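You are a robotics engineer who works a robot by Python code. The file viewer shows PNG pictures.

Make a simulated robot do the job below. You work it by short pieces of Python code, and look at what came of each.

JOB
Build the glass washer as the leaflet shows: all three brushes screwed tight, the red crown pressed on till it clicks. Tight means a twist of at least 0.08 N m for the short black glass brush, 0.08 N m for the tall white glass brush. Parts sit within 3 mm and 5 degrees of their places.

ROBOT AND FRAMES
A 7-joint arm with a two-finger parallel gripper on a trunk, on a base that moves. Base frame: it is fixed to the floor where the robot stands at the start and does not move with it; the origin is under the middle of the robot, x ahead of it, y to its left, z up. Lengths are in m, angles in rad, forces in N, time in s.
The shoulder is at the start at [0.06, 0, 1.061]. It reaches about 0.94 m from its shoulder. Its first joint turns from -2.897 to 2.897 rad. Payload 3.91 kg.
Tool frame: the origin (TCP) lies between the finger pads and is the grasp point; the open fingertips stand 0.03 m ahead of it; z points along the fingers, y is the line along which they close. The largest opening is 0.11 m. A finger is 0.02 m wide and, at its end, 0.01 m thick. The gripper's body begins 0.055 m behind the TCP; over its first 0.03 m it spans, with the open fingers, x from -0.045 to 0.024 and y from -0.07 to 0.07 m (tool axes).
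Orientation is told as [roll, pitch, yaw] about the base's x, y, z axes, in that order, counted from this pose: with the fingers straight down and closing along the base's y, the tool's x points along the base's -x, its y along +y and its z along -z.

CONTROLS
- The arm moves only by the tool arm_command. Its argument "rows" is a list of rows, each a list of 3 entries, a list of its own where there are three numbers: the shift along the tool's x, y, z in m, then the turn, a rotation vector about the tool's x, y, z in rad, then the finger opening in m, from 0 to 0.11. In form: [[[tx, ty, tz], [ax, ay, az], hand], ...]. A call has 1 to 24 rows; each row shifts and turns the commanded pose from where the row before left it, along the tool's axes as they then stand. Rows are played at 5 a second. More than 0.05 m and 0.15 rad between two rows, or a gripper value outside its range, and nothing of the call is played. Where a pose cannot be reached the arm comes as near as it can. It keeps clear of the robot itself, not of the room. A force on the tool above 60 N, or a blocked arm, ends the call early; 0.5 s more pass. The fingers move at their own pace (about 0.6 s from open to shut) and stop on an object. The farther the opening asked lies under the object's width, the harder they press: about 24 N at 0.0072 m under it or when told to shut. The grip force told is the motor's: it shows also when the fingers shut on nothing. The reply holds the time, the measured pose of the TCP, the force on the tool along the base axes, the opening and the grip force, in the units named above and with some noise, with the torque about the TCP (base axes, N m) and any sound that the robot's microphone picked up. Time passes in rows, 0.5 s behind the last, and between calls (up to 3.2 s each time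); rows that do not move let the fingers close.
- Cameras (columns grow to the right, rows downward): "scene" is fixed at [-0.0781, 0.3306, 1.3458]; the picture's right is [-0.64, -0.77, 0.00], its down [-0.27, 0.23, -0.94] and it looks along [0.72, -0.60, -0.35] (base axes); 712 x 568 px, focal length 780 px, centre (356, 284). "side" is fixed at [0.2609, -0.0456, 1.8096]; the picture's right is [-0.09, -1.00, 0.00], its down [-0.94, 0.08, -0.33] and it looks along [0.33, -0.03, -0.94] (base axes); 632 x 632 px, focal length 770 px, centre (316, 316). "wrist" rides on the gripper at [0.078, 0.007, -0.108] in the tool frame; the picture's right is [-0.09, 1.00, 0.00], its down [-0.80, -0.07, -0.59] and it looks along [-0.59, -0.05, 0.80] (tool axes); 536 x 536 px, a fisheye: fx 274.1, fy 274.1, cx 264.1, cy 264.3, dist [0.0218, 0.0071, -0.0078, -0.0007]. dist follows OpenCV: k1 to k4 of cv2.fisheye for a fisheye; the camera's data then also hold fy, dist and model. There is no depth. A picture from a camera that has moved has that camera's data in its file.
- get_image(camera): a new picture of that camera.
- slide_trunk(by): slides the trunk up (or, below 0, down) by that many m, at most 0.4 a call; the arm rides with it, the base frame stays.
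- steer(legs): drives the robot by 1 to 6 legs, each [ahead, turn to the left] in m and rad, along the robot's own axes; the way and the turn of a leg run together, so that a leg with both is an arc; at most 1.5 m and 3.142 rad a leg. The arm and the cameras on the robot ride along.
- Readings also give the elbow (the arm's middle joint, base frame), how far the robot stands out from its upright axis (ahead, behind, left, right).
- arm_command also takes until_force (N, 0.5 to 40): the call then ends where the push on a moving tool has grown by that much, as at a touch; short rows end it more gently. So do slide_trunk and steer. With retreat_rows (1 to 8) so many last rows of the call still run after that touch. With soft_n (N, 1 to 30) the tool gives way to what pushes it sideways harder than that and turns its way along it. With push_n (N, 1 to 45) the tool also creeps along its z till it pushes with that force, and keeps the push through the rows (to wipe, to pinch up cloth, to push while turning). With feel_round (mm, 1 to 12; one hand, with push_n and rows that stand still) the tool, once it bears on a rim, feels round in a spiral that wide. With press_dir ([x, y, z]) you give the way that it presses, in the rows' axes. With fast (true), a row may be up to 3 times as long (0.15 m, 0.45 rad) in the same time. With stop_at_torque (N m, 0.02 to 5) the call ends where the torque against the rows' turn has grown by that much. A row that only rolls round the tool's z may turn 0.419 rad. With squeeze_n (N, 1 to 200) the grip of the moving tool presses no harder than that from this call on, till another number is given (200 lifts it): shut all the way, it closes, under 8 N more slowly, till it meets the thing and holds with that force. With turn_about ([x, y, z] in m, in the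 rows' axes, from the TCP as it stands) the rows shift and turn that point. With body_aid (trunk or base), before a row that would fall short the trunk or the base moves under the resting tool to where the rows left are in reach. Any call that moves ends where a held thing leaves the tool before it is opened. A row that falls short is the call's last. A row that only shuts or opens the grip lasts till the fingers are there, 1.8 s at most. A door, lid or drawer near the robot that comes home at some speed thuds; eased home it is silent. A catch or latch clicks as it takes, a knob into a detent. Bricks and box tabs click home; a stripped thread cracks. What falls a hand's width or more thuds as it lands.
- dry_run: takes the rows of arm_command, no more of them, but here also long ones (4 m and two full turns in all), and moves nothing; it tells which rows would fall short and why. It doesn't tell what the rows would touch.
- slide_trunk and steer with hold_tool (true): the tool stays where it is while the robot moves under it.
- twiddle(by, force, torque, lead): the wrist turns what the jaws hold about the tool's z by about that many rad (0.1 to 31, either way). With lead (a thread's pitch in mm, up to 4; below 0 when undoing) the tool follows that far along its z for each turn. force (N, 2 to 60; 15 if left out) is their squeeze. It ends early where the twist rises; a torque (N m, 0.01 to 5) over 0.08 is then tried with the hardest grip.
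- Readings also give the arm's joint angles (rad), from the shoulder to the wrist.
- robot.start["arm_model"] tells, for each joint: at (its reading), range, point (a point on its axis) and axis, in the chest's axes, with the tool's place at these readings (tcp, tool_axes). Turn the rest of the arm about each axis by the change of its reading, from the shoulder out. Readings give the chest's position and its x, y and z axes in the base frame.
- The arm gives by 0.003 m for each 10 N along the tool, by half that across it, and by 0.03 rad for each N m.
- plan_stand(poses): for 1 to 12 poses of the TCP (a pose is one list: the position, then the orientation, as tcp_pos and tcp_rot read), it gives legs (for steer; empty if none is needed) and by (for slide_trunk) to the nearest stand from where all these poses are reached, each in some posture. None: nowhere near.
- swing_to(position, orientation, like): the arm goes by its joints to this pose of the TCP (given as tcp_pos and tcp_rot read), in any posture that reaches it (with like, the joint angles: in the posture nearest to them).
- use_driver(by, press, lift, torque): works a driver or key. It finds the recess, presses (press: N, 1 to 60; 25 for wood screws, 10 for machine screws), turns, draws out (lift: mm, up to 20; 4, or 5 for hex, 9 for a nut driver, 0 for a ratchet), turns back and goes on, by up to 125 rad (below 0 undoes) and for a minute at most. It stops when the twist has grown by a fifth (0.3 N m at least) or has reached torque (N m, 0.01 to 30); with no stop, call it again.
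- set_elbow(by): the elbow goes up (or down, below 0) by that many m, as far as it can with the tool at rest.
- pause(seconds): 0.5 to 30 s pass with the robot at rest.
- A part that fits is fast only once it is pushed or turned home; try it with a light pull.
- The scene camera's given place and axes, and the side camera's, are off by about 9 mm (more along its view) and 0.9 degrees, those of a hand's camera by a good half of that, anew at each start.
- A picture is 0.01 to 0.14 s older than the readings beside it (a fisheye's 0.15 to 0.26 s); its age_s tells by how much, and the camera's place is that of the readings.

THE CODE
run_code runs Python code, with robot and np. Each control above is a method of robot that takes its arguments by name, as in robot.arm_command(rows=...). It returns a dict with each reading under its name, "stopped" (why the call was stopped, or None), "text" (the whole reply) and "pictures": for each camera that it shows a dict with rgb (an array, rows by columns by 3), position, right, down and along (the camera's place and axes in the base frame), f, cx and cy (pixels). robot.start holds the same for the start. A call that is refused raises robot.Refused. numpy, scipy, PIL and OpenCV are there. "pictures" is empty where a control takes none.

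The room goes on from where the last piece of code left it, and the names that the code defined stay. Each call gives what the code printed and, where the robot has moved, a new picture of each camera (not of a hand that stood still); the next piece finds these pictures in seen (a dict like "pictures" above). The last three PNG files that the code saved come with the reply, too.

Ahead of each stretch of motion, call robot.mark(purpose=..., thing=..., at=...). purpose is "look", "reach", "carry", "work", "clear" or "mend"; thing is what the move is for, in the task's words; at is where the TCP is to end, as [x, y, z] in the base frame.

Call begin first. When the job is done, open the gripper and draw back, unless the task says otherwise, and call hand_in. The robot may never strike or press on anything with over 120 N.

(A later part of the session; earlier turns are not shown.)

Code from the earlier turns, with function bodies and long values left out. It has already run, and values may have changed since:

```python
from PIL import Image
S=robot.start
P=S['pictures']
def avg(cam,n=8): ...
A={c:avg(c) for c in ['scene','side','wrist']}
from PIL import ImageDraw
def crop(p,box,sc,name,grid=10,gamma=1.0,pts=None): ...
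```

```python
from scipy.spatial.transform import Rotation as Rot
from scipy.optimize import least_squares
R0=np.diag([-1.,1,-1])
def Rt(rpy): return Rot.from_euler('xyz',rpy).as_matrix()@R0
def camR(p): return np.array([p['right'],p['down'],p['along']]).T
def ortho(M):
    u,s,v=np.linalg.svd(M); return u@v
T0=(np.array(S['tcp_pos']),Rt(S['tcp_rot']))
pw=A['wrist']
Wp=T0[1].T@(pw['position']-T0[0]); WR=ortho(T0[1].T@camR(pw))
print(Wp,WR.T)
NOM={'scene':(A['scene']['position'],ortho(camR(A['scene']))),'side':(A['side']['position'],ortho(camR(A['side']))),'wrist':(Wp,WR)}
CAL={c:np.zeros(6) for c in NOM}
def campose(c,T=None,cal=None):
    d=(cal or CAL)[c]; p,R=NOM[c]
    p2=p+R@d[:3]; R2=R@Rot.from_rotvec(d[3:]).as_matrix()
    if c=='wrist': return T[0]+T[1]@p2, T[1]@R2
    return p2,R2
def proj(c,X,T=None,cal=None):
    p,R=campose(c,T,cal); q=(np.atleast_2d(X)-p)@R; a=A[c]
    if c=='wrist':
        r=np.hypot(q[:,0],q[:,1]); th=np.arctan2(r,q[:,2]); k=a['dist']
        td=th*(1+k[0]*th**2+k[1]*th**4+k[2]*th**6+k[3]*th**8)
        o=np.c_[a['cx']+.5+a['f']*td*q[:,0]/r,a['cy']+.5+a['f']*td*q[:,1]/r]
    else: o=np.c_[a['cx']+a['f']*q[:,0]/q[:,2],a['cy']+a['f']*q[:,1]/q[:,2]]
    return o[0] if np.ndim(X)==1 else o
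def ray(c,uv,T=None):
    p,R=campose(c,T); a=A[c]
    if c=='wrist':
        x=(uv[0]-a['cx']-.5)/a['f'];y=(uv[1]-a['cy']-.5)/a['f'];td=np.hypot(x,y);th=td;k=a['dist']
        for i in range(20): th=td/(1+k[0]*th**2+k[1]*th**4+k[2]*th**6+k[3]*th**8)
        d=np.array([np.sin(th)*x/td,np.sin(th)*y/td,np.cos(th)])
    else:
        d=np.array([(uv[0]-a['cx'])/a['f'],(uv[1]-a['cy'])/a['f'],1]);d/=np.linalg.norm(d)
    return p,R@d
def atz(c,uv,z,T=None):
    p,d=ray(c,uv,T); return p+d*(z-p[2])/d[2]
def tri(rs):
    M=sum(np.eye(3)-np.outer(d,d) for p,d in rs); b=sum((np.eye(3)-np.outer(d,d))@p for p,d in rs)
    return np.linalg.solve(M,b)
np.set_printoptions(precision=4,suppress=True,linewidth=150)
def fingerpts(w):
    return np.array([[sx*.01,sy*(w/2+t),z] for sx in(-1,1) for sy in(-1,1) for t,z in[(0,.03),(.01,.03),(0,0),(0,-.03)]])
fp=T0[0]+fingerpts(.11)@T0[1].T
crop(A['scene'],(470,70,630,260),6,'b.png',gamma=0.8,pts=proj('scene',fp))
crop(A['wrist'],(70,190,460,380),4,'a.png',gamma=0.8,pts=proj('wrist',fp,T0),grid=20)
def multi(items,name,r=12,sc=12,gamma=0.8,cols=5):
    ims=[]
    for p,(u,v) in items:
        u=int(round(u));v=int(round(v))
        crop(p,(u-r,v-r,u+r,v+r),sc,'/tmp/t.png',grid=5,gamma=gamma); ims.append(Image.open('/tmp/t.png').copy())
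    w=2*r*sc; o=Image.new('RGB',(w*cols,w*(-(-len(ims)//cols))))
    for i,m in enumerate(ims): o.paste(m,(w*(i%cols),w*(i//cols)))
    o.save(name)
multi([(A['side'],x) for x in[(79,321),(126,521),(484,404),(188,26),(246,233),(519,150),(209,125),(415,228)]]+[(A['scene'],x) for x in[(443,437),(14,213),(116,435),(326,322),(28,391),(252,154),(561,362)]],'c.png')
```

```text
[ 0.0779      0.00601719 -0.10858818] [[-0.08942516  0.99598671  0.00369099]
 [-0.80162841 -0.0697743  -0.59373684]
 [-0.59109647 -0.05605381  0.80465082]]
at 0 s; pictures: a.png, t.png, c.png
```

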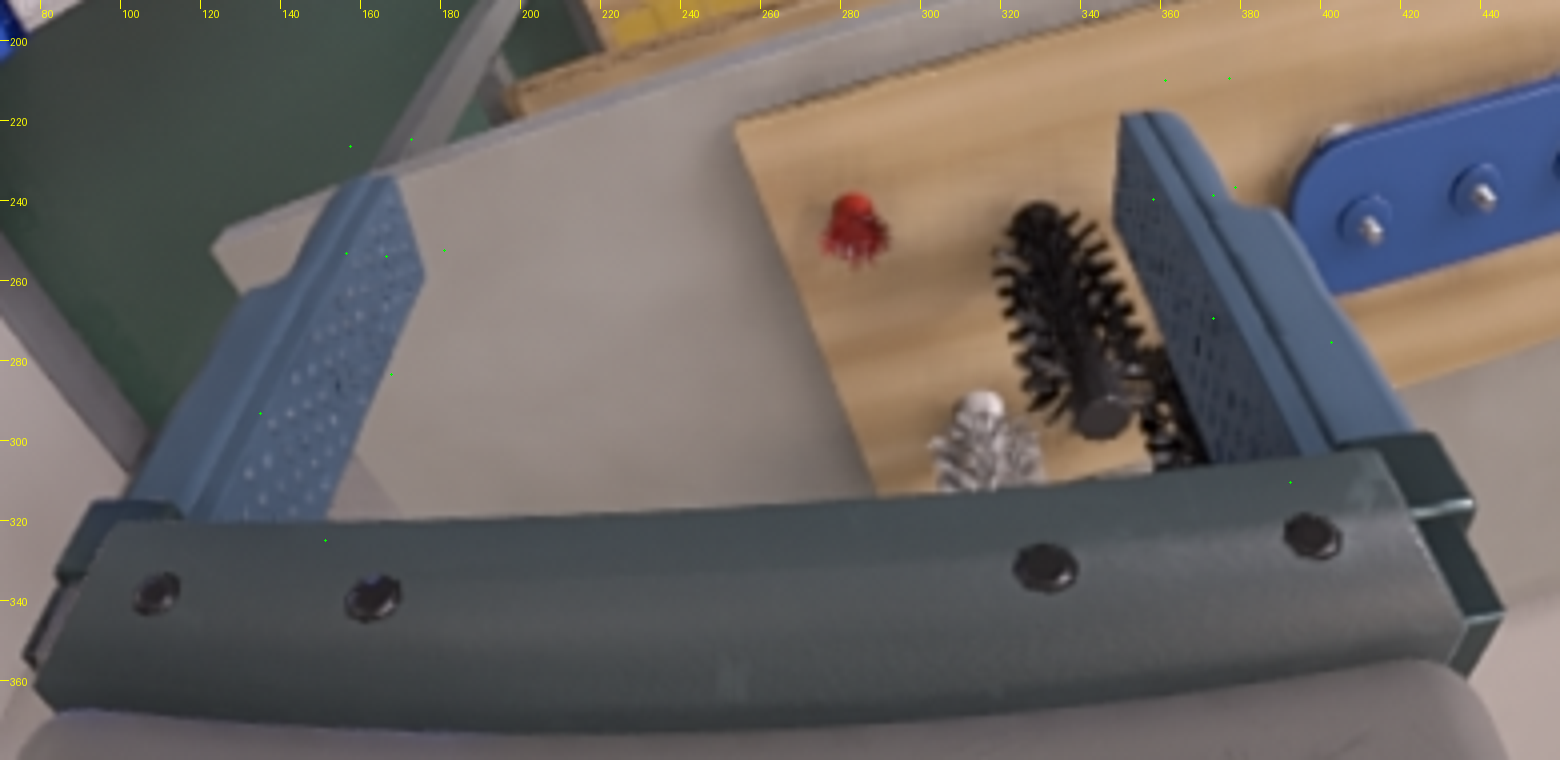

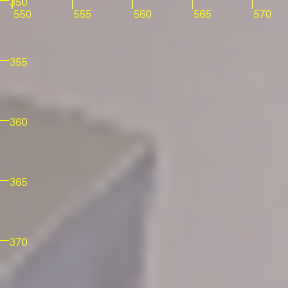

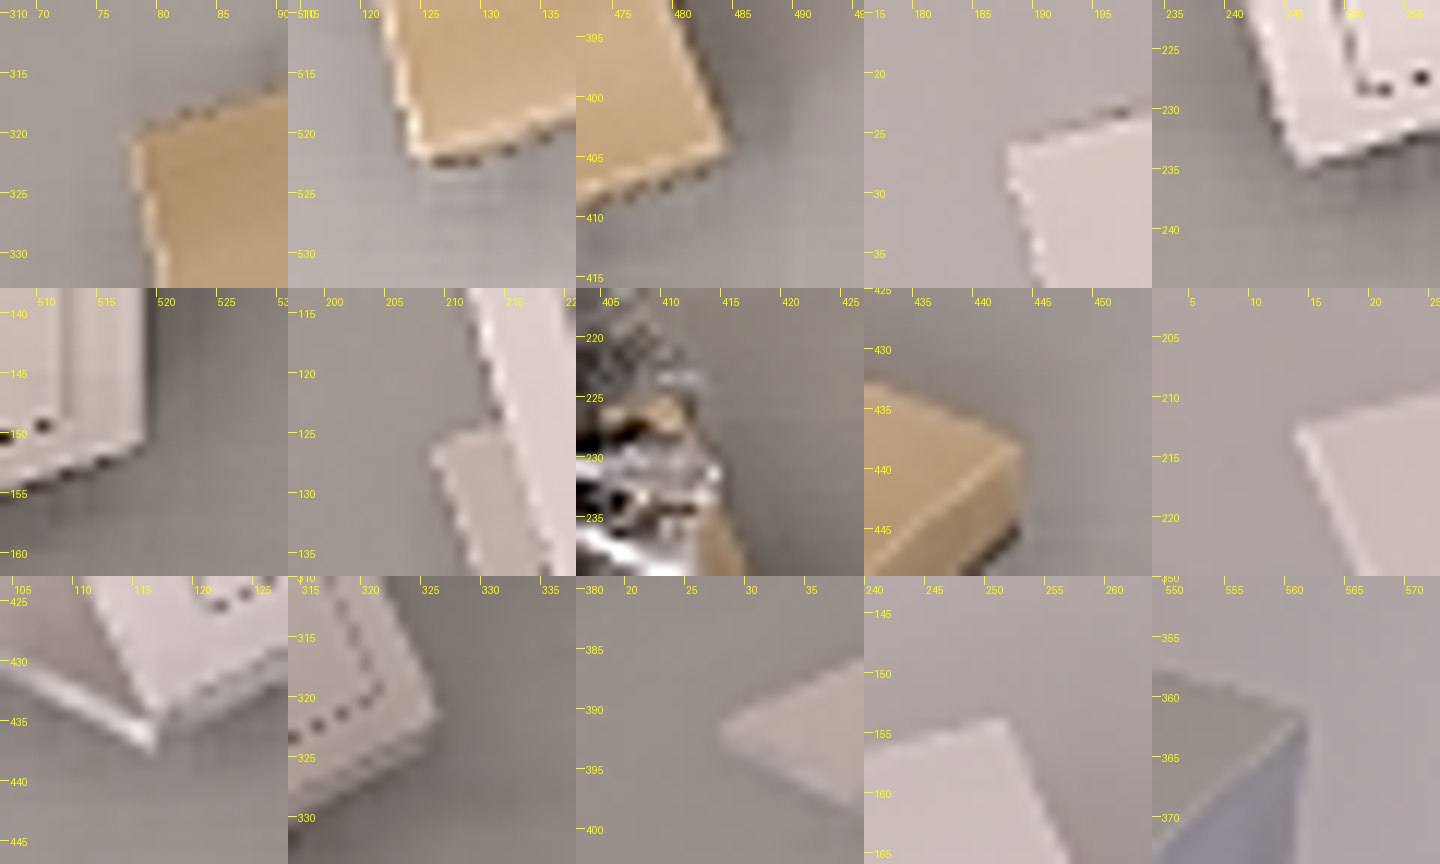

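```python
r=robot.get_image(camera='wrist'); print(r['text'], r.keys())
import os
def multi(items,name,r=12,sc=12,gamma=0.8,cols=5):
    ims=[]
    for it in items:
        p,(u,v)=it[:2]
        u=int(round(u));v=int(round(v))
        crop(p,(u-r,v-r,u+r,v+r),sc,'t.bmp',grid=5 if r<16 else 10,gamma=gamma,pts=it[2] if len(it)>2 else None); ims.append(Image.open('t.bmp').copy())
    w=2*r*sc; o=Image.new('RGB',(w*cols,w*(-(-len(ims)//cols))))
    for i,m in enumerate(ims): o.paste(m,(w*(i%cols),w*(i//cols)))
    o.save(name)
# nominal wrist mount: right has no z part, looks toward the tool axis
az=np.arctan2(0.0895,0.996); el=np.arcsin(0.5937)
rt=np.array([-np.sin(az),np.cos(az),0]); al=np.array([-np.sin(el)*np.cos(az),-np.sin(el)*np.sin(az),np.cos(el)]); dn=np.cross(al,rt)
WR=np.array([rt,dn,al]).T; Wp=np.array([0.078,0.007,-0.1082]); NOM['wrist']=(Wp,WR); print(WR.T)
def Tcam(p):
    R=ortho(camR(p))@WR.T; return (p['position']-R@Wp,R)
def rpy(R): return Rot.from_matrix(R@R0.T).as_euler('xyz')
TS={0:Tcam(A['wrist'])}; print(TS[0][0],rpy(TS[0][1]))
OBS=[]  # name, cam, frame, uv, sigma
def ob(c,k,s=0.4,**kw):
    for n,uv in kw.items(): OBS.append((n,c,k,np.array(uv,float),s))
ob('side',0,0.3,sR=(240.9,371.1),sM=(190.9,387.0),sL=(139.9,403.0),bR=(241.7,374.4),bM=(192.0,389.9),bL=(142.0,405.6),B1t=(302.8,261.8),B2t=(377.2,331.7),Wp=(392.8,215.7),Wt=(392.2,220.0))
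ob('side',0,0.5,NR=(484.7,404.6),NL=(124.2,522.5),FL=(77.5,320.3),lTL=(187.7,26.1),lBL=(246.2,234.6),lBR=(519,151),lS=(208.7,126.2))
ob('side',0,1.0,Ct=(441.7,367.5))
ob('scene',0,0.4,sR=(188.8,489.3),sM=(135.8,523.5),sL=(75.8,562.0),bR=(189.3,501.5),bM=(137.2,535.3),B1t=(209.4,339.2),B2t=(316.0,347.4),Wp=(273.8,270.8),Wt=(274,277.4))
ob('scene',0,0.6,B1b=(217.6,448.4),B2b=(318.6,459),Wb=(279.4,410.6),Cb=(385,436.4),NR=(444.2,438),lTL=(13.7,212.6),lBL=(116.8,434.8),lBR=(325.7,321.3),lS=(27.8,391.5))
ob('wrist',0,0.7,sR=(413.8,249.2),sM=(442.2,241),sL=(468,233.2),B2t=(345.6,294.4),NR=(253.6,221),NL=(482.6,163.4),FL=(472,270))
# finger tip inner corners: f<x sign><y sign>
ob('wrist',0,0.7,fpp=(350.2,218.3),fmp=(348.2,244.5),fpm=(168.7,233.8),fmm=(176.4,260))
ob('scene',0,0.8,fpm=(593.5,220),fmm=(575.8,216.3),fpp=(517.8,244.5))
WID={0:0.11}
names=['zb','hs','hboss','hB','hW','hWp','hC','Mx','My','ang','sp','B1x','B1y','B2x','B2y','Wx','Wy','Cx','Cy','NRx','NRy','NLx','NLy','FLx','FLy','fw','fz']
G=dict(zip(names,[.86,.035,.025,.13,.17,.18,.02,.49,.09,-1.35,.062,.6,-.05,.5,-.15,.63,-.17,.47,-.22,.43,-.27,.33,.17,.58,.22,.01,.03]))
FREE={n:tri([ray(c,uv,TS[k]) for m,c,k,uv,s in OBS if m==n]) for n in['lTL','lBL','lBR','lS']}
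def point(n,k,g,free):
    if n in free: return free[n]
    if n[0]=='f':
        sx=1 if n[1]=='p' else -1; sy=1 if n[2]=='p' else -1
        return TS[k][0]+TS[k][1]@np.array([sx*g['fw'],sy*WID[k]/2,g['fz']])
    if n[0] in 'sb':
        i={'R':1,'M':0,'L':-1}[n[1]]
        return np.array([g['Mx']+i*g['sp']*np.cos(g['ang']),g['My']+i*g['sp']*np.sin(g['ang']),g['zb']+(g['hs'] if n[0]=='s' else g['hboss'])])
    if n in('NR','NL','FL'): return np.array([g[n+'x'],g[n+'y'],g['zb']])
    o=n[:-1]; h={'b':0,'t':g['h'+n[0]],'p':g['hWp']}[n[-1]]
    return np.array([g[o+'x'],g[o+'y'],g['zb']+h])
EXTRA=[]
def BA(verbose=True):
    global G,FREE,CAL
    gn=list(G);fn=list(FREE);cn=list(CAL)
    def un(x):
        g=dict(zip(gn,x)); i=len(gn)
        f={n:x[i+3*j:i+3*j+3] for j,n in enumerate(fn)}; i+=3*len(fn)
        c={n:x[i+6*j:i+6*j+6] for j,n in enumerate(cn)}
        return g,f,c
    def res(x):
        g,f,cal=un(x); r=[]
        for n,c,k,uv,s in OBS: r+=list((proj(c,point(n,k,g,f),TS[k],cal)-uv)/s)
        for c in cn:
            m=.55 if c=='wrist' else 1
            r+=list(cal[c]/(m*np.array([.005,.005,.009,.009,.009,.009])))
        r+=[(g['fw']-.01)/.0005,(g['fz']-.03)/.0007]
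        for e in EXTRA: r+=list(np.atleast_1d(e(g,f)))
        return np.array(r)
    x0=np.r_[list(G.values()),np.concatenate(list(FREE.values())),np.concatenate(list(CAL.values()))]
    o=least_squares(res,x0,x_scale=.01,loss='soft_l1',f_scale=2)
    G,FREE,CAL=un(o.x); sd=np.sqrt(np.diag(np.linalg.pinv(o.jac.T@o.jac)))
    if verbose:
        print(' '.join(f'{n}={G[n]:.4f}({sd[i]*1000:.1f})' for i,n in enumerate(gn))); print(CAL); print(FREE)
        r=res(o.x); print('rms',np.sqrt(np.mean(r**2)))
        for i,(n,c,k,uv,s) in enumerate(OBS):
            if np.abs(r[2*i:2*i+2]).max()>1.8: print(n,c,k,r[2*i:2*i+2]*s)
BA()
```

```text
taken dict_keys(['stopped', 'text', 'taken', 'pictures'])
[[-0.0895  0.996   0.    ]
 [-0.8015 -0.072  -0.5937]
 [-0.5913 -0.0531  0.8047]]
[ 0.3327 -0.2424  1.1666] [-0.0017  0.0003  0.0001]
zb=0.8346(3.6) hs=0.0366(1.1) hboss=0.0226(1.0) hB=0.1415(1.5) hW=0.1817(1.7) hWp=0.1907(1.8) hC=0.0169(6.1) Mx=0.5217(2.5) My=0.0974(2.7) ang=-1.3385(4.3) sp=0.0653(0.6) B1x=0.6330(3.2) B1y=-0.0543(1.9) B2x=0.5392(2.5) B2y=-0.1318(1.4) Wx=0.6583(3.4) Wy=-0.1598(1.5) Cx=0.5254(2.7) Cy=-0.2221(1.8) NRx=0.4761(2.3) NRy=-0.2733(1.7) NLx=0.3679(2.0) NLy=0.1886(3.3) FLx=0.6372(3.6) FLy=0.2519(4.1) fw=0.0096(0.2) fz=0.0299(0.7)
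{'scene': array([-0.0005, -0.0015,  0.0055, -0.0069,  0.0075,  0.0035]), 'side': array([-0.0009,  0.0011,  0.0057,  0.0101, -0.0086, -0.0029]), 'wrist': array([ 0.0033, -0.0035, -0.0062, -0.0012, -0.0001,  0.0035])}
{'lTL': array([0.8922, 0.0564, 1.0855]), 'lBL': array([0.7479, 0.0199, 0.828 ]), 'lBR': array([ 0.8465, -0.3833,  0.8317]), 'lS': array([0.9315, 0.0658, 0.8271])}
rms 0.5530375875599703
at 0 s; pictures: none, as the robot has not moved
```

```python
from scipy.spatial.transform import Slerp
def now():
    return Tcam(robot.get_image(camera='wrist')['pictures']['wrist'])
def mkrows(T,poses):
    rows=[];p,R=T
    for q,Q,w in poses:
        rows.append([[float(x) for x in R.T@(q-p)],[float(x) for x in Rot.from_matrix(R.T@Q).as_rotvec()],float(w)]); p,R=q,Q
    return rows
def path(T,wps,yaw,w0,w1=None,step=0.04,blend=0.03,Rend=None,nmin=2,wspan=(0,1),rspan=(0,1)):
    if w1 is None: w1=w0
    pts=[T[0]]+[np.array(w,float) for w in wps]
    d=[pts[0]]
    for i in range(1,len(pts)-1):
        a,b,c=pts[i-1:i+2]; la=np.linalg.norm(b-a); lc=np.linalg.norm(c-b)
        p0=b+(a-b)*min(blend,la*(.7 if i==1 else .5))/la; p2=b+(c-b)*min(blend,lc*(.7 if i==len(pts)-2 else .5))/lc
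        for t in np.linspace(0,1,15): d.append((1-t)**2*p0+2*t*(1-t)*b+t*t*p2)
    d.append(pts[-1]); d=np.array(d); s=np.r_[0,np.cumsum(np.linalg.norm(np.diff(d,axis=0),axis=1))]
    R1=Rt([0,0,yaw]) if Rend is None else Rend
    rv=Rot.from_matrix(T[1].T@R1).as_rotvec()
    n=max(nmin,int(np.ceil(max(s[-1]/step,np.linalg.norm(rv)/.14/(rspan[1]-rspan[0]))*1.34)))
    tt=np.linspace(0,1,1001); v=np.minimum(1,np.minimum(tt,1-tt)/.25); u=np.cumsum(v);u/=u[-1]
    out=[]
    for i in range(1,n+1):
        f=np.interp(i/n,tt,u); q=np.array([np.interp(f*s[-1],s,d[:,j]) for j in range(3)])
        fr=np.clip((f-rspan[0])/(rspan[1]-rspan[0]),0,1); fw=np.clip((f-wspan[0])/(wspan[1]-wspan[0]),0,1)
        out.append((q,T[1]@Rot.from_rotvec(rv*fr).as_matrix(),w0+(w1-w0)*fw))
    return mkrows(T,out)
def show(r):
    print(r['text'])
IM={0:A}
def snap(k,w,n=6):
    IM[k]={c:avg(c,n) for c in['scene','side','wrist']}; TS[k]=Tcam(IM[k]['wrist']); WID[k]=w
    print('frame',k,TS[k][0],rpy(TS[k][1]))
T=now()
ps=[((.658,-.16,1.09),0),((.658,-.16,1.03),0),((.658,-.16,1.2),0),((.522,.097,1.2),0),((.522,.097,1.05),0),((.633,-.054,.99),0),((.507,.16,1.01),0),((.539,-.132,.99),0),((.525,-.222,.87),0)]
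print(robot.dry_run(rows=mkrows(T,[(np.array(p),Rt([0,0,y]),.05) for p,y in ps]))['text'])
crop(A['scene'],(245,260,350,385),9,'a.png',gamma=0.7)
crop(A['scene'],(290,395,410,475),10,'b.png',gamma=0.7)
for n,c in[('Wt','scene'),('B2t','scene'),('Cb','scene'),('sM','scene'),('Wt','side'),('B2t','side'),('sM','side'),('Ct','side')]:
    X=point(n,0,G,FREE); p,R=campose(c); print(n,c,'mm/px',((X-p)@R)[2]/A[c]['f']*1000,'px per mm z',(proj(c,X+[0,0,.001])-proj(c,X)))
```

```text
every row is in reach
Wt scene mm/px 1.1961967968199476 px per mm z [-0.0323 -0.7826]
B2t scene mm/px 1.0843359120359062 px per mm z [-0.0175 -0.8336]
Cb scene mm/px 1.2065074841703447 px per mm z [ 0.0106 -0.7152]
sM scene mm/px 0.9402590677086337 px per mm z [-0.1088 -0.8751]
Wt side mm/px 1.1410809892082916 px per mm z [ 0.0754 -0.4043]
B2t side mm/px 1.1362278998487712 px per mm z [ 0.0595 -0.2858]
sM side mm/px 1.2499513246969298 px per mm z [-0.1283 -0.2056]
Ct side mm/px 1.2848413748885568 px per mm z [ 0.1139 -0.2186]
at 0 s; pictures: scene, wrist, side, a.png, b.png
```

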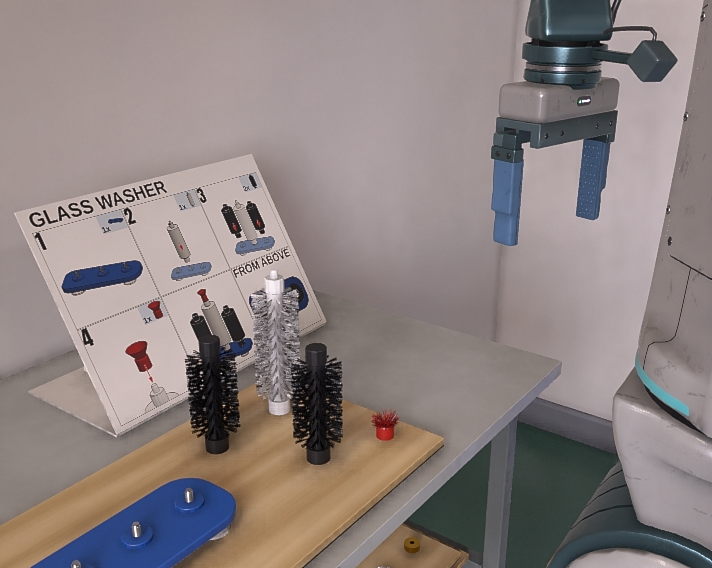

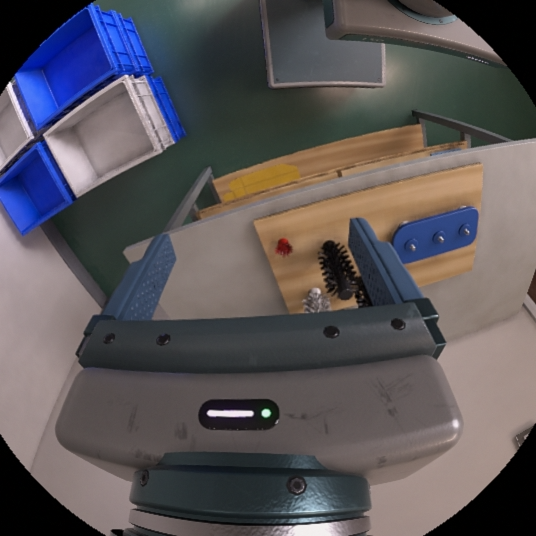

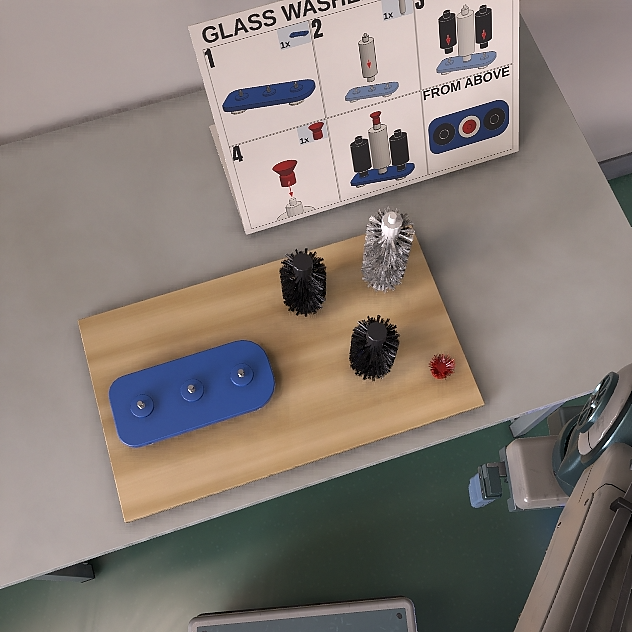

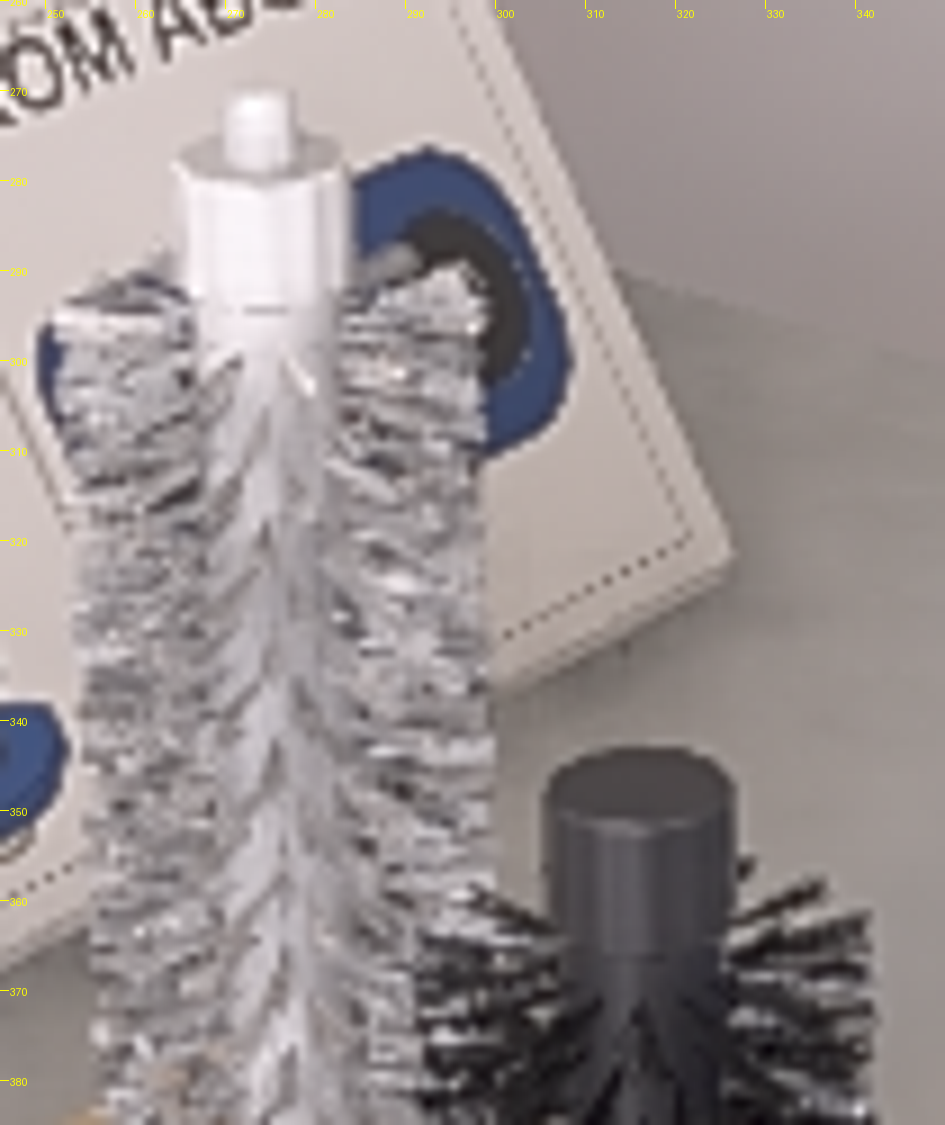

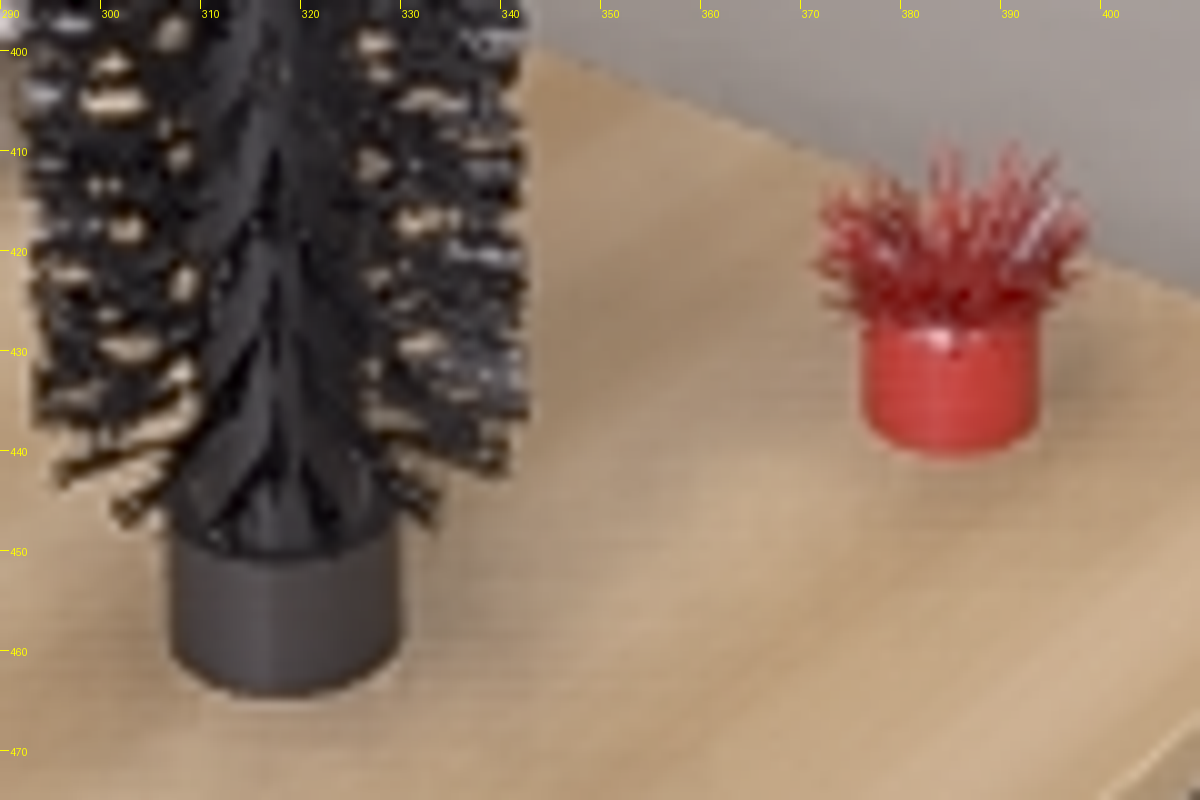

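```python
robot.mark(purpose='reach',thing='tall white glass brush',at=[0.658,-0.160,1.029])
T=now()
r=robot.arm_command(rows=path(T,[(G['Wx'],G['Wy'],1.125),(G['Wx'],G['Wy'],1.075)],0,.11,.05,blend=.06))
show(r)
snap(1,r['width'])
I=IM[1]
kn=['Wp','Wt','B1t','B2t','sR','sM','sL','NR','NL','FL','fpp','fpm','fmp','fmm','Cb']
X=np.array([point(n,1,G,FREE) for n in kn])
crop(I['wrist'],(170,60,500,320),4,'a.png',gamma=0.8,pts=proj('wrist',X,TS[1]),grid=20)
crop(I['scene'],(200,110,360,310),6,'b.png',gamma=0.8,pts=proj('scene',X))
```

```text
t: 3.0
tcp_pos: [0.6589, -0.159, 1.074]
tcp_rot: [0.003, -0.002, -0.002]
contact_force: [-0.2, 0.4, 0.0]
moment: [0.02, 0.01, -0.01]
width: 0.0514
gripper_force: 0.0
joint angles: [-0.096, 0.775, -0.691, 1.129, 0.475, 1.386, -0.531]
elbow: [0.3479, 0.0068, 1.3099]
joints allow a turn about the tool's z of: [3.84, -2.793]
trunk travel left (down, up): [-0.506, 0.104]
robot x, y, heading: [-0.0007, 0.0014, 0.002]
stands out: [0.712, 0.25, 0.258, 0.258]
chest position: [-0.0013, 0.0, 1.06]
chest axes: [[1.0, 0.0, -0.0002], [0.0, 1.0, 0.0], [0.0002, 0.0, 1.0]]
frame 1 [ 0.6571 -0.1588  1.075 ] [ 0.0027 -0.0003  0.0007]
at 3 s; pictures: scene, wrist, side, a.png, b.png
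```

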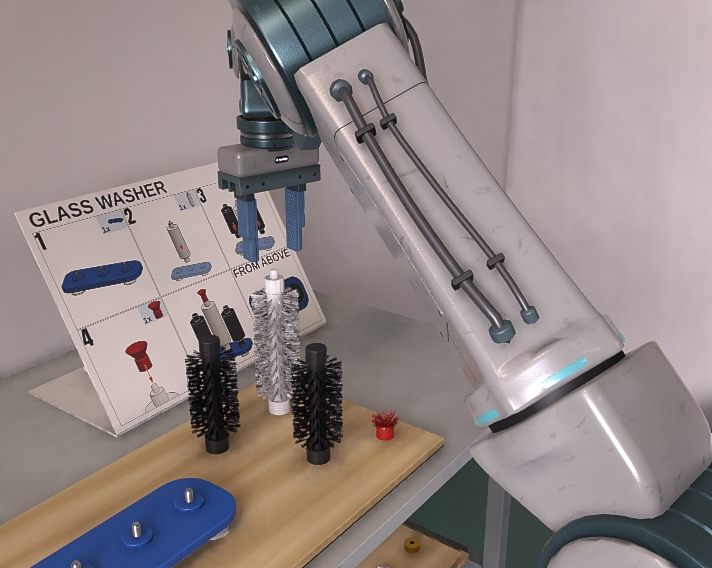

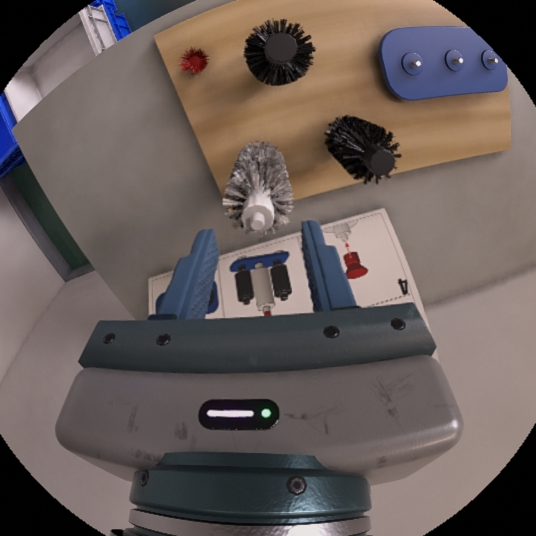

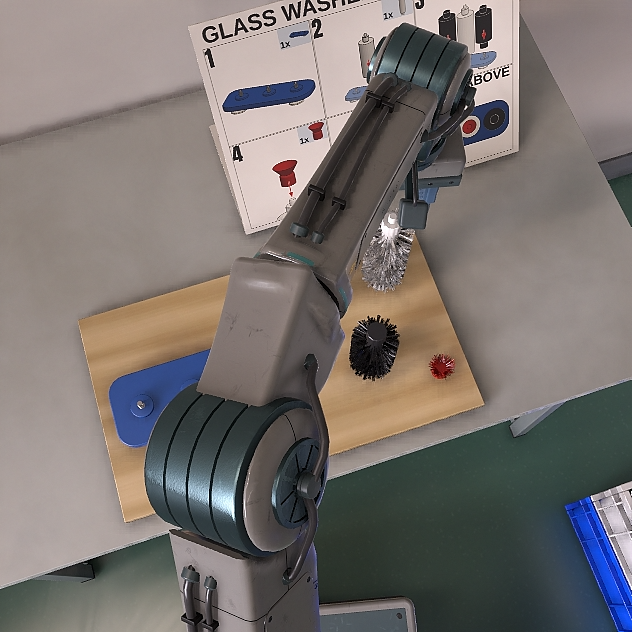

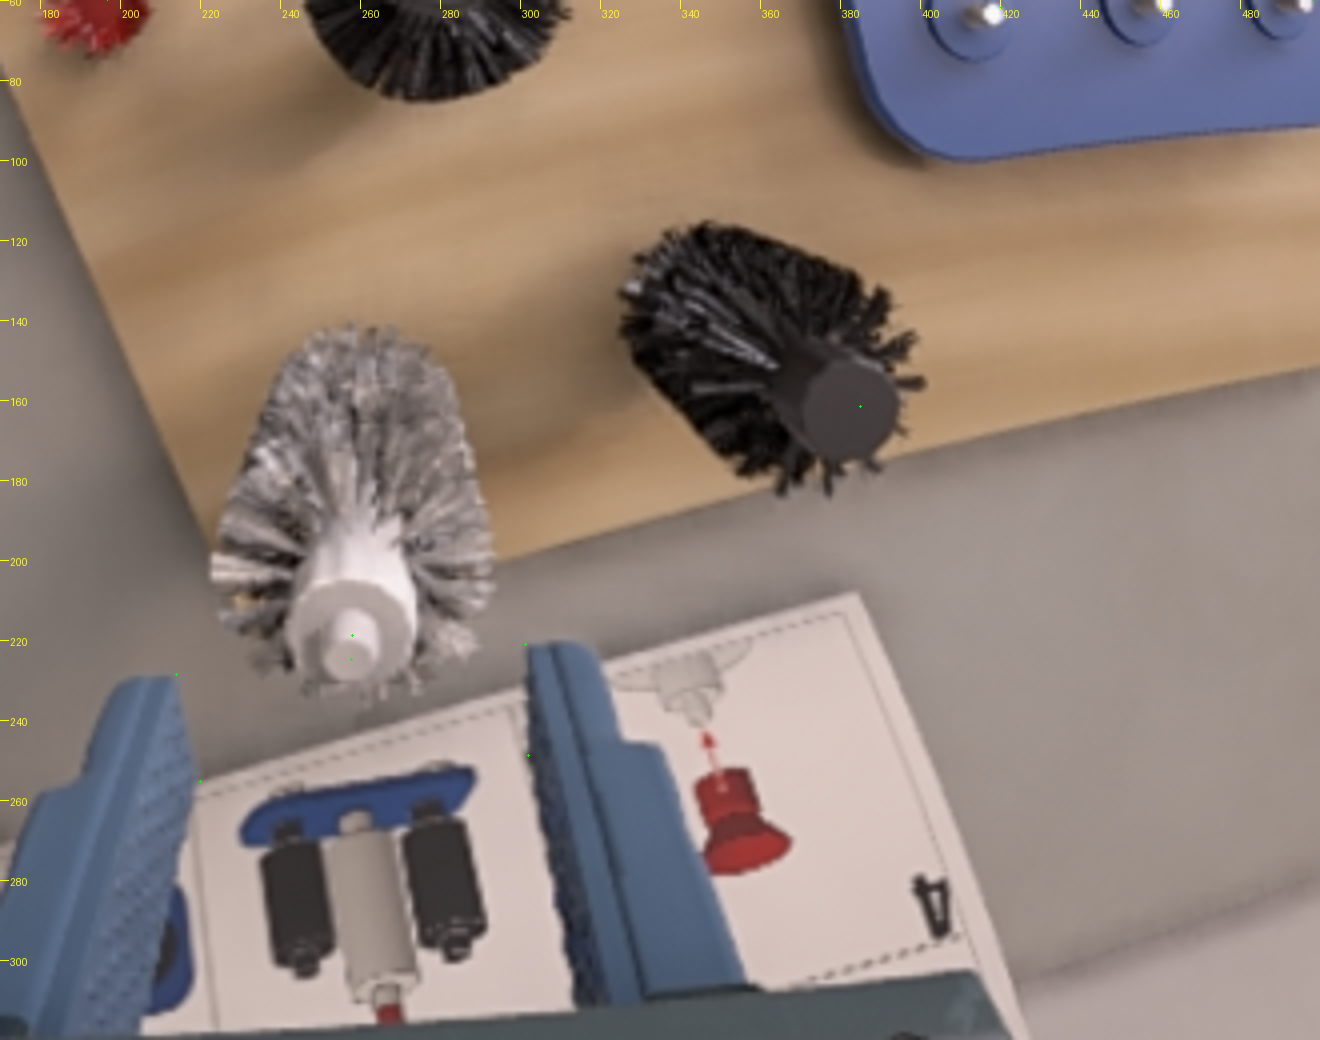

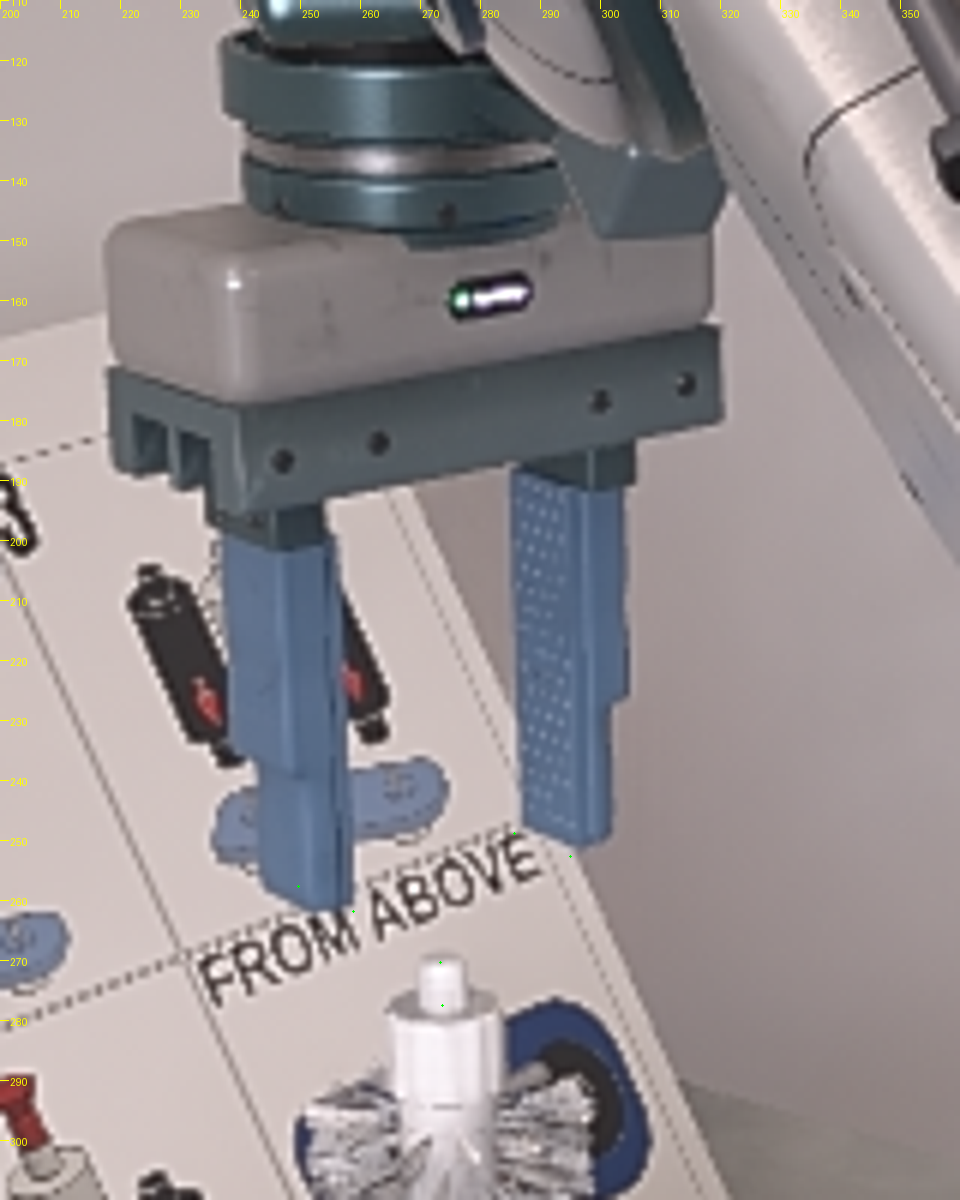

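```python
for p in [r['pictures']['wrist'],seen['wrist'],robot.get_image(camera='wrist')['pictures']['wrist']]:
    t=Tcam(p); print(t[0],rpy(t[1]))
def FK(r):
    m=S['arm_model']; p=np.array(m['tcp']); R=np.array(m['tool_axes']).T
    for j in range(6,-1,-1):
        Q=Rot.from_rotvec(np.array(m['axis'][j])*(r['joint angles'][j]-m['at'][j])).as_matrix(); c=np.array(m['point'][j])
        p=c+Q@(p-c); R=Q@R
    C=np.array(r['chest axes']).T
    return np.array(r['chest position'])+C@p, ortho(C@R)
t=FK(r); print('FK',t[0],rpy(t[1]))
def look(k,c,ns,name,r=14,sc=10,cols=5,gamma=.8):
    it=[]
    for n in ns:
        uv=proj(c,point(n,k,G,FREE),TS[k]); it.append((IM[k][c],uv,[uv])); print(n,np.round(uv,1),'box',int(round(uv[0]))-r,int(round(uv[1]))-r)
    multi(it,name,r=r,sc=sc,cols=cols,gamma=gamma)
look(1,'wrist',['Wt','B1t','B2t','Ct','sR','sM','sL','NR','FL','lBL','lBR'],'a.png',r=20,sc=9,cols=4)
```

```text
Traceback (most recent call last):
  File "code8", line 2, in <module>
    for p in [r['pictures']['wrist'],seen['wrist'],robot.get_image(camera='wrist')['pictures']['wrist']]:
              ~~~~~~~~~~~~~^^^^^^^^^
KeyError: 'wrist'
at 3 s; pictures: none, as the robot has not moved
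```

```python
for p in [seen['wrist'],robot.get_image(camera='wrist')['pictures']['wrist']]:
    t=Tcam(p); print(t[0],rpy(t[1]))
def FK(r):
    m=S['arm_model']; p=np.array(m['tcp']); R=np.array(m['tool_axes']).T
    for j in range(6,-1,-1):
        Q=Rot.from_rotvec(np.array(m['axis'][j])*(r['joint angles'][j]-m['at'][j])).as_matrix(); c=np.array(m['point'][j])
        p=c+Q@(p-c); R=Q@R
    C=np.array(r['chest axes']).T
    return np.array(r['chest position'])+C@p, ortho(C@R)
t=FK(r); print('FK',t[0],rpy(t[1]))
def look(k,c,ns,name,r=14,sc=10,cols=5,gamma=.8):
    it=[]
    for n in ns:
        uv=proj(c,point(n,k,G,FREE),TS[k]); it.append((IM[k][c],uv,[uv])); print(n,np.round(uv,1),'box',int(round(uv[0]))-r,int(round(uv[1]))-r)
    multi(it,name,r=r,sc=sc,cols=cols,gamma=gamma)
look(1,'wrist',['Wt','B1t','B2t','Ct','sR','sM','sL','NR','FL','lBL','lBR'],'a.png',r=20,sc=9,cols=4)
```

```text
[ 0.6571 -0.1588  1.075 ] [ 0.0027 -0.0003  0.0007]
[ 0.6571 -0.1588  1.075 ] [ 0.0027 -0.0003  0.0007]
FK [ 0.658  -0.1583  1.0754] [ 0.0028 -0.0035  0.0001]
Wt [258.1 218.8] box 238 199
B1t [385.  161.7] box 365 142
B2t [282.4  41.9] box 262 22
Ct [193.7  58.3] box 174 38
sR [420.3  61.8] box 400 42
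sM [463.   59.2] box 443 39
sL [498.2  59.5] box 478 40
NR [151.2  32.3] box 131 12
FL [511.9 149.3] box 492 129
lBL [385. 208.] box 365 188
lBR [146.2 279.5] box 126 260
at 3 s; pictures: a.png
```

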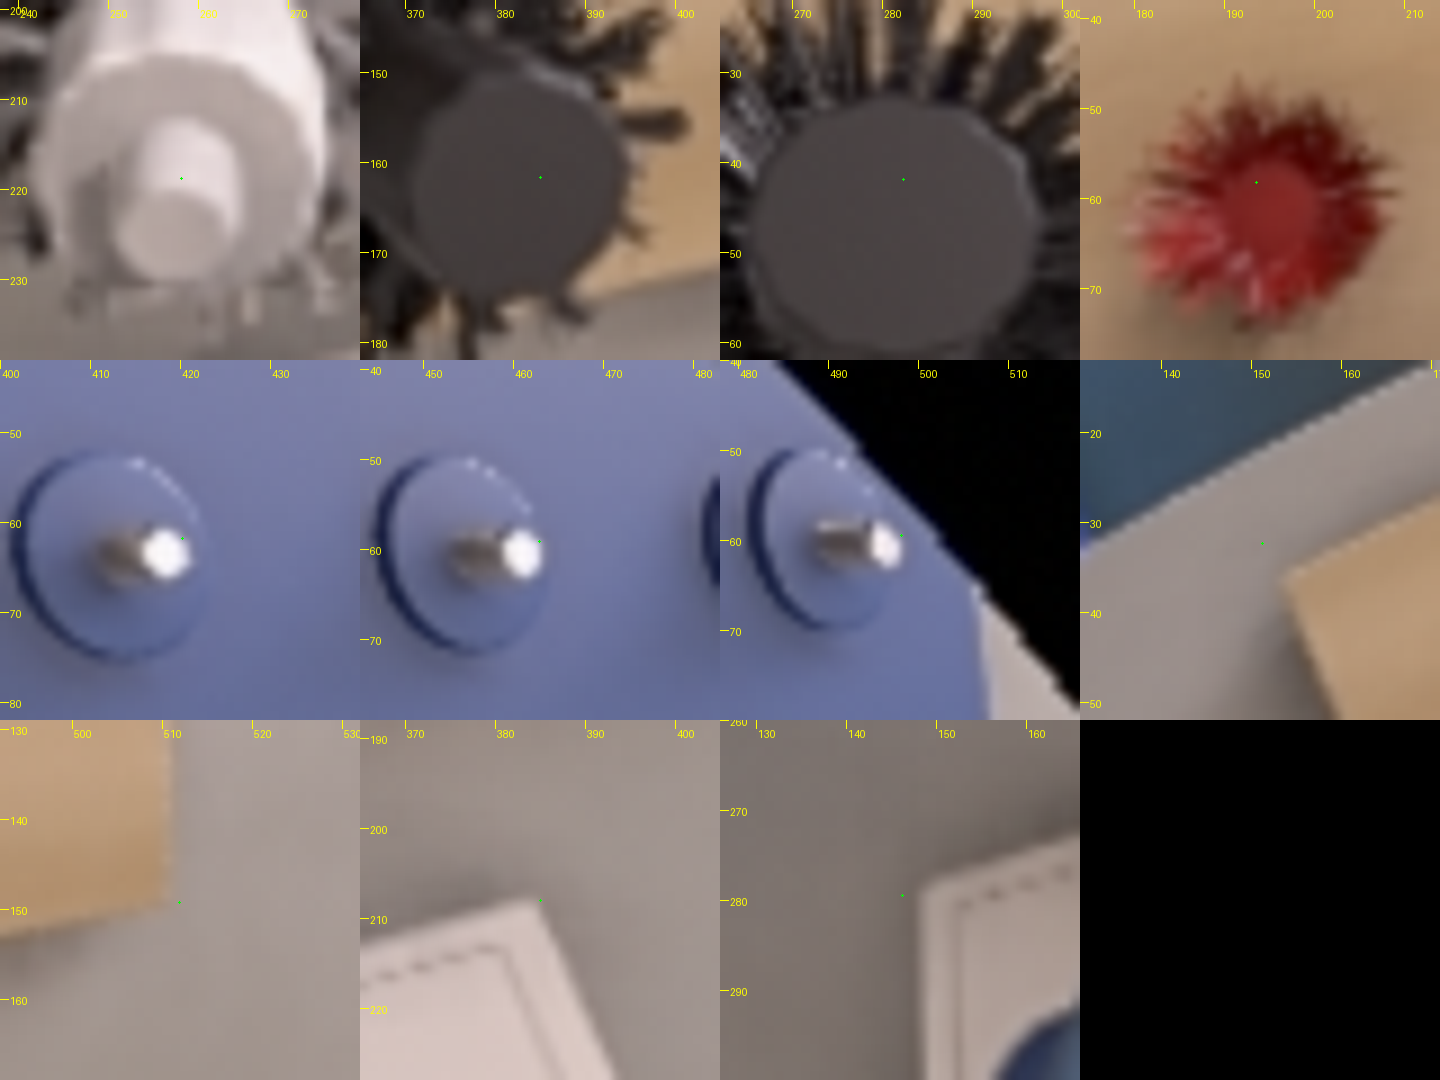

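```python
ob('wrist',1,0.45,Wt=(258.0,218.4),Wp=(257.2,225.1),B1t=(383.0,162.8),B2t=(281.4,47.1),Ct=(195.1,60.8),sR=(418.4,63.4),bR=(413,63.6),sM=(461,60.4),bM=(455.2,60.4),sL=(496.3,60.6),NR=(153.2,36),FL=(510.9,149.3),lBL=(384.8,207.6),lBR=(148.1,278.4))
ob('wrist',1,0.7,fpp=(302,221),fpm=(214,229.2),fmm=(219.3,255.7))
ob('scene',1,0.8,fmm=(287,248.2),fpm=(296.3,251.2),fpp=(258.7,261.5))
ob('scene',1,0.3,g1=(247.2,186.7),g2=(263.2,183.7),g3=(300.2,176.7),g4=(314.3,174.0))
ob('scene',0,0.3,g1=(546.7,136.2),g2=(562.2,133.3),g3=(597.3,126.3),g4=(610.8,123.5))
ob('wrist',0,0.8,g1=(398,324),g2=(331.3,332),g3=(163.3,339.5),g4=(109,338.5))
G.update(gx=.024,gz=-.065,gy1=.055,gy2=.03)
TM=dict(TS)  # measured poses
_point=point
def point(n,k,g,free):
    if n[0]=='g':
        y={'1':g['gy1'],'2':g['gy2'],'3':-g['gy2'],'4':-g['gy1']}[n[1]]
        return TS[k][0]+TS[k][1]@np.array([g['gx'],y,g['gz']])
    return _point(n,k,g,free)
DP={}
def BA(verbose=True):
    global G,FREE,CAL
    gn=list(G);fn=list(FREE);cn=list(CAL);ks=sorted({o[2] for o in OBS})
    for k in ks: TM.setdefault(k,TS[k]); DP.setdefault(k,np.zeros(6))
    def un(x):
        g=dict(zip(gn,x)); i=len(gn)
        f={n:x[i+3*j:i+3*j+3] for j,n in enumerate(fn)}; i+=3*len(fn)
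        c={n:x[i+6*j:i+6*j+6] for j,n in enumerate(cn)}; i+=18
        for j,k in enumerate(ks):
            d=x[i+6*j:i+6*j+6]; DP[k]=d.copy(); TS[k]=(TM[k][0]+d[:3],Rot.from_rotvec(d[3:]).as_matrix()@TM[k][1])
        return g,f,c
    def res(x):
        g,f,cal=un(x); r=[]
        for n,c,k,uv,s in OBS: r+=list((proj(c,point(n,k,g,f),TS[k],cal)-uv)/s)
        for c in cn:
            m=.55 if c=='wrist' else 1
            r+=list(cal[c]/(m*np.array([.005,.005,.009,.009,.009,.009])))
        for k in ks: r+=list(DP[k]/np.array([.0006]*3+[.0015]*3))
        r+=[(g['fw']-.01)/.0005,(g['fz']-.03)/.0007]
        for e in EXTRA: r+=list(np.atleast_1d(e(g,f)))
        return np.array(r)
    x0=np.r_[list(G.values()),np.concatenate(list(FREE.values())),np.concatenate(list(CAL.values())),np.concatenate([DP[k] for k in ks])]
    o=least_squares(res,x0,x_scale=.01,loss='soft_l1',f_scale=2,max_nfev=15)
    G,FREE,CAL=un(o.x); sd=np.sqrt(np.diag(np.linalg.pinv(o.jac.T@o.jac)))
    if verbose:
        print(' '.join(f'{n}={G[n]:.4f}({sd[i]*1000:.1f})' for i,n in enumerate(gn))); print(CAL); print(DP)
        r=res(o.x); print('rms',np.sqrt(np.mean(r**2)))
        for i,(n,c,k,uv,s) in enumerate(OBS):
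            if np.abs(r[2*i:2*i+2]).max()>1.8: print(n,c,k,r[2*i:2*i+2]*s)
BA()
print('white top in tool',TS[1][1].T@(point('Wt',1,G,FREE)-TS[1][0]), 'world offset',point('Wt',1,G,FREE)-TS[1][0])
```

```text
zb=0.8313(1.3) hs=0.0368(0.7) hboss=0.0229(0.7) hB=0.1421(0.7) hW=0.1824(0.8) hWp=0.1917(0.8) hC=0.0152(2.9) Mx=0.5227(1.0) My=0.0972(1.0) ang=-1.3389(3.2) sp=0.0655(0.2) B1x=0.6343(0.8) B1y=-0.0547(0.7) B2x=0.5410(0.7) B2y=-0.1325(0.6) Wx=0.6593(0.8) Wy=-0.1602(0.6) Cx=0.5264(0.9) Cy=-0.2228(0.9) NRx=0.4777(0.9) NRy=-0.2740(0.9) NLx=0.3686(1.2) NLy=0.1887(1.4) FLx=0.6381(1.4) FLy=0.2520(1.6) fw=0.0096(0.2) fz=0.0300(0.7) gx=0.0228(0.4) gz=-0.0627(0.8) gy1=0.0456(0.2) gy2=0.0250(0.2)
{'scene': array([-0.0003, -0.0022,  0.0051, -0.0095,  0.0069,  0.0018]), 'side': array([ 0.0015, -0.0021,  0.0086,  0.007 , -0.0108, -0.0034]), 'wrist': array([ 0.0043, -0.0031, -0.007 ,  0.001 , -0.0048,  0.0032])}
{0: array([ 0.0003,  0.0002, -0.0004, -0.0007, -0.0001,  0.0003]), 1: array([-0.0004, -0.0001,  0.0004, -0.    ,  0.0001, -0.0001])}
rms 0.6461622649160778
Wp side 0 [0.2042 0.5673]
white top in tool [-0.0026 -0.0015  0.0616] world offset [ 0.0026 -0.0013 -0.0616]
at 3 s; pictures: none, as the robot has not moved
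```

```python
T=now()
tgt=T[0]+(point('Wt',1,G,FREE)-TS[1][0])+[0,0,.012]
robot.mark(purpose='reach',thing='tall white glass brush',at=[float(x) for x in tgt])
r=robot.arm_command(rows=path(T,[tgt],0,.05,.036,step=.02))
show(r); print(tgt)
snap(2,r['width'])
def circ(c,rad,n=24): 
    a=np.linspace(0,2*np.pi,n,endpoint=False); return np.array(c)+rad*np.c_[np.cos(a),np.sin(a),0*a]
def tl(k,X): return TS[k][0]+np.array(X)@TS[k][1].T
I=IM[2]
X=np.array([point(n,2,G,FREE) for n in kn])
zt=TS[2][0][2]-G['zb']-G['hW']
C=tl(2,np.r_[circ((0,0,zt),.0113),circ((0,0,zt-.0093),.004,12)])
crop(I['wrist'],(200,180,320,290),10,'a.png',gamma=0.9,pts=proj('wrist',np.r_[X,C],TS[2]))
crop(I['scene'],(220,200,330,320),9,'b.png',gamma=0.8,pts=proj('scene',np.r_[X,C]))
```

```text
t: 4.4
tcp_pos: [0.6612, -0.1608, 1.0253]
tcp_rot: [0.0, 0.001, -0.002]
contact_force: [0.5, 0.6, -0.1]
moment: [0.0, 0.05, 0.01]
width: 0.0347
gripper_force: 0.2
joint angles: [-0.11, 0.829, -0.7, 1.197, 0.513, 1.29, -0.562]
elbow: [0.3595, 0.0085, 1.2956]
joints allow a turn about the tool's z of: [3.84, -2.793]
trunk travel left (down, up): [-0.506, 0.104]
robot x, y, heading: [-0.0007, 0.0014, 0.002]
stands out: [0.716, 0.25, 0.258, 0.258]
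chest position: [-0.0012, 0.0002, 1.0606]
chest axes: [[1.0, 0.0, -0.0003], [0.0, 1.0, -0.0002], [0.0003, 0.0002, 1.0]]
[ 0.6597 -0.1601  1.0254]
frame 2 [ 0.6611 -0.1602  1.0254] [-0.0023  0.002  -0.0017]
at 4 s; pictures: scene, wrist, side, a.png, b.png
```

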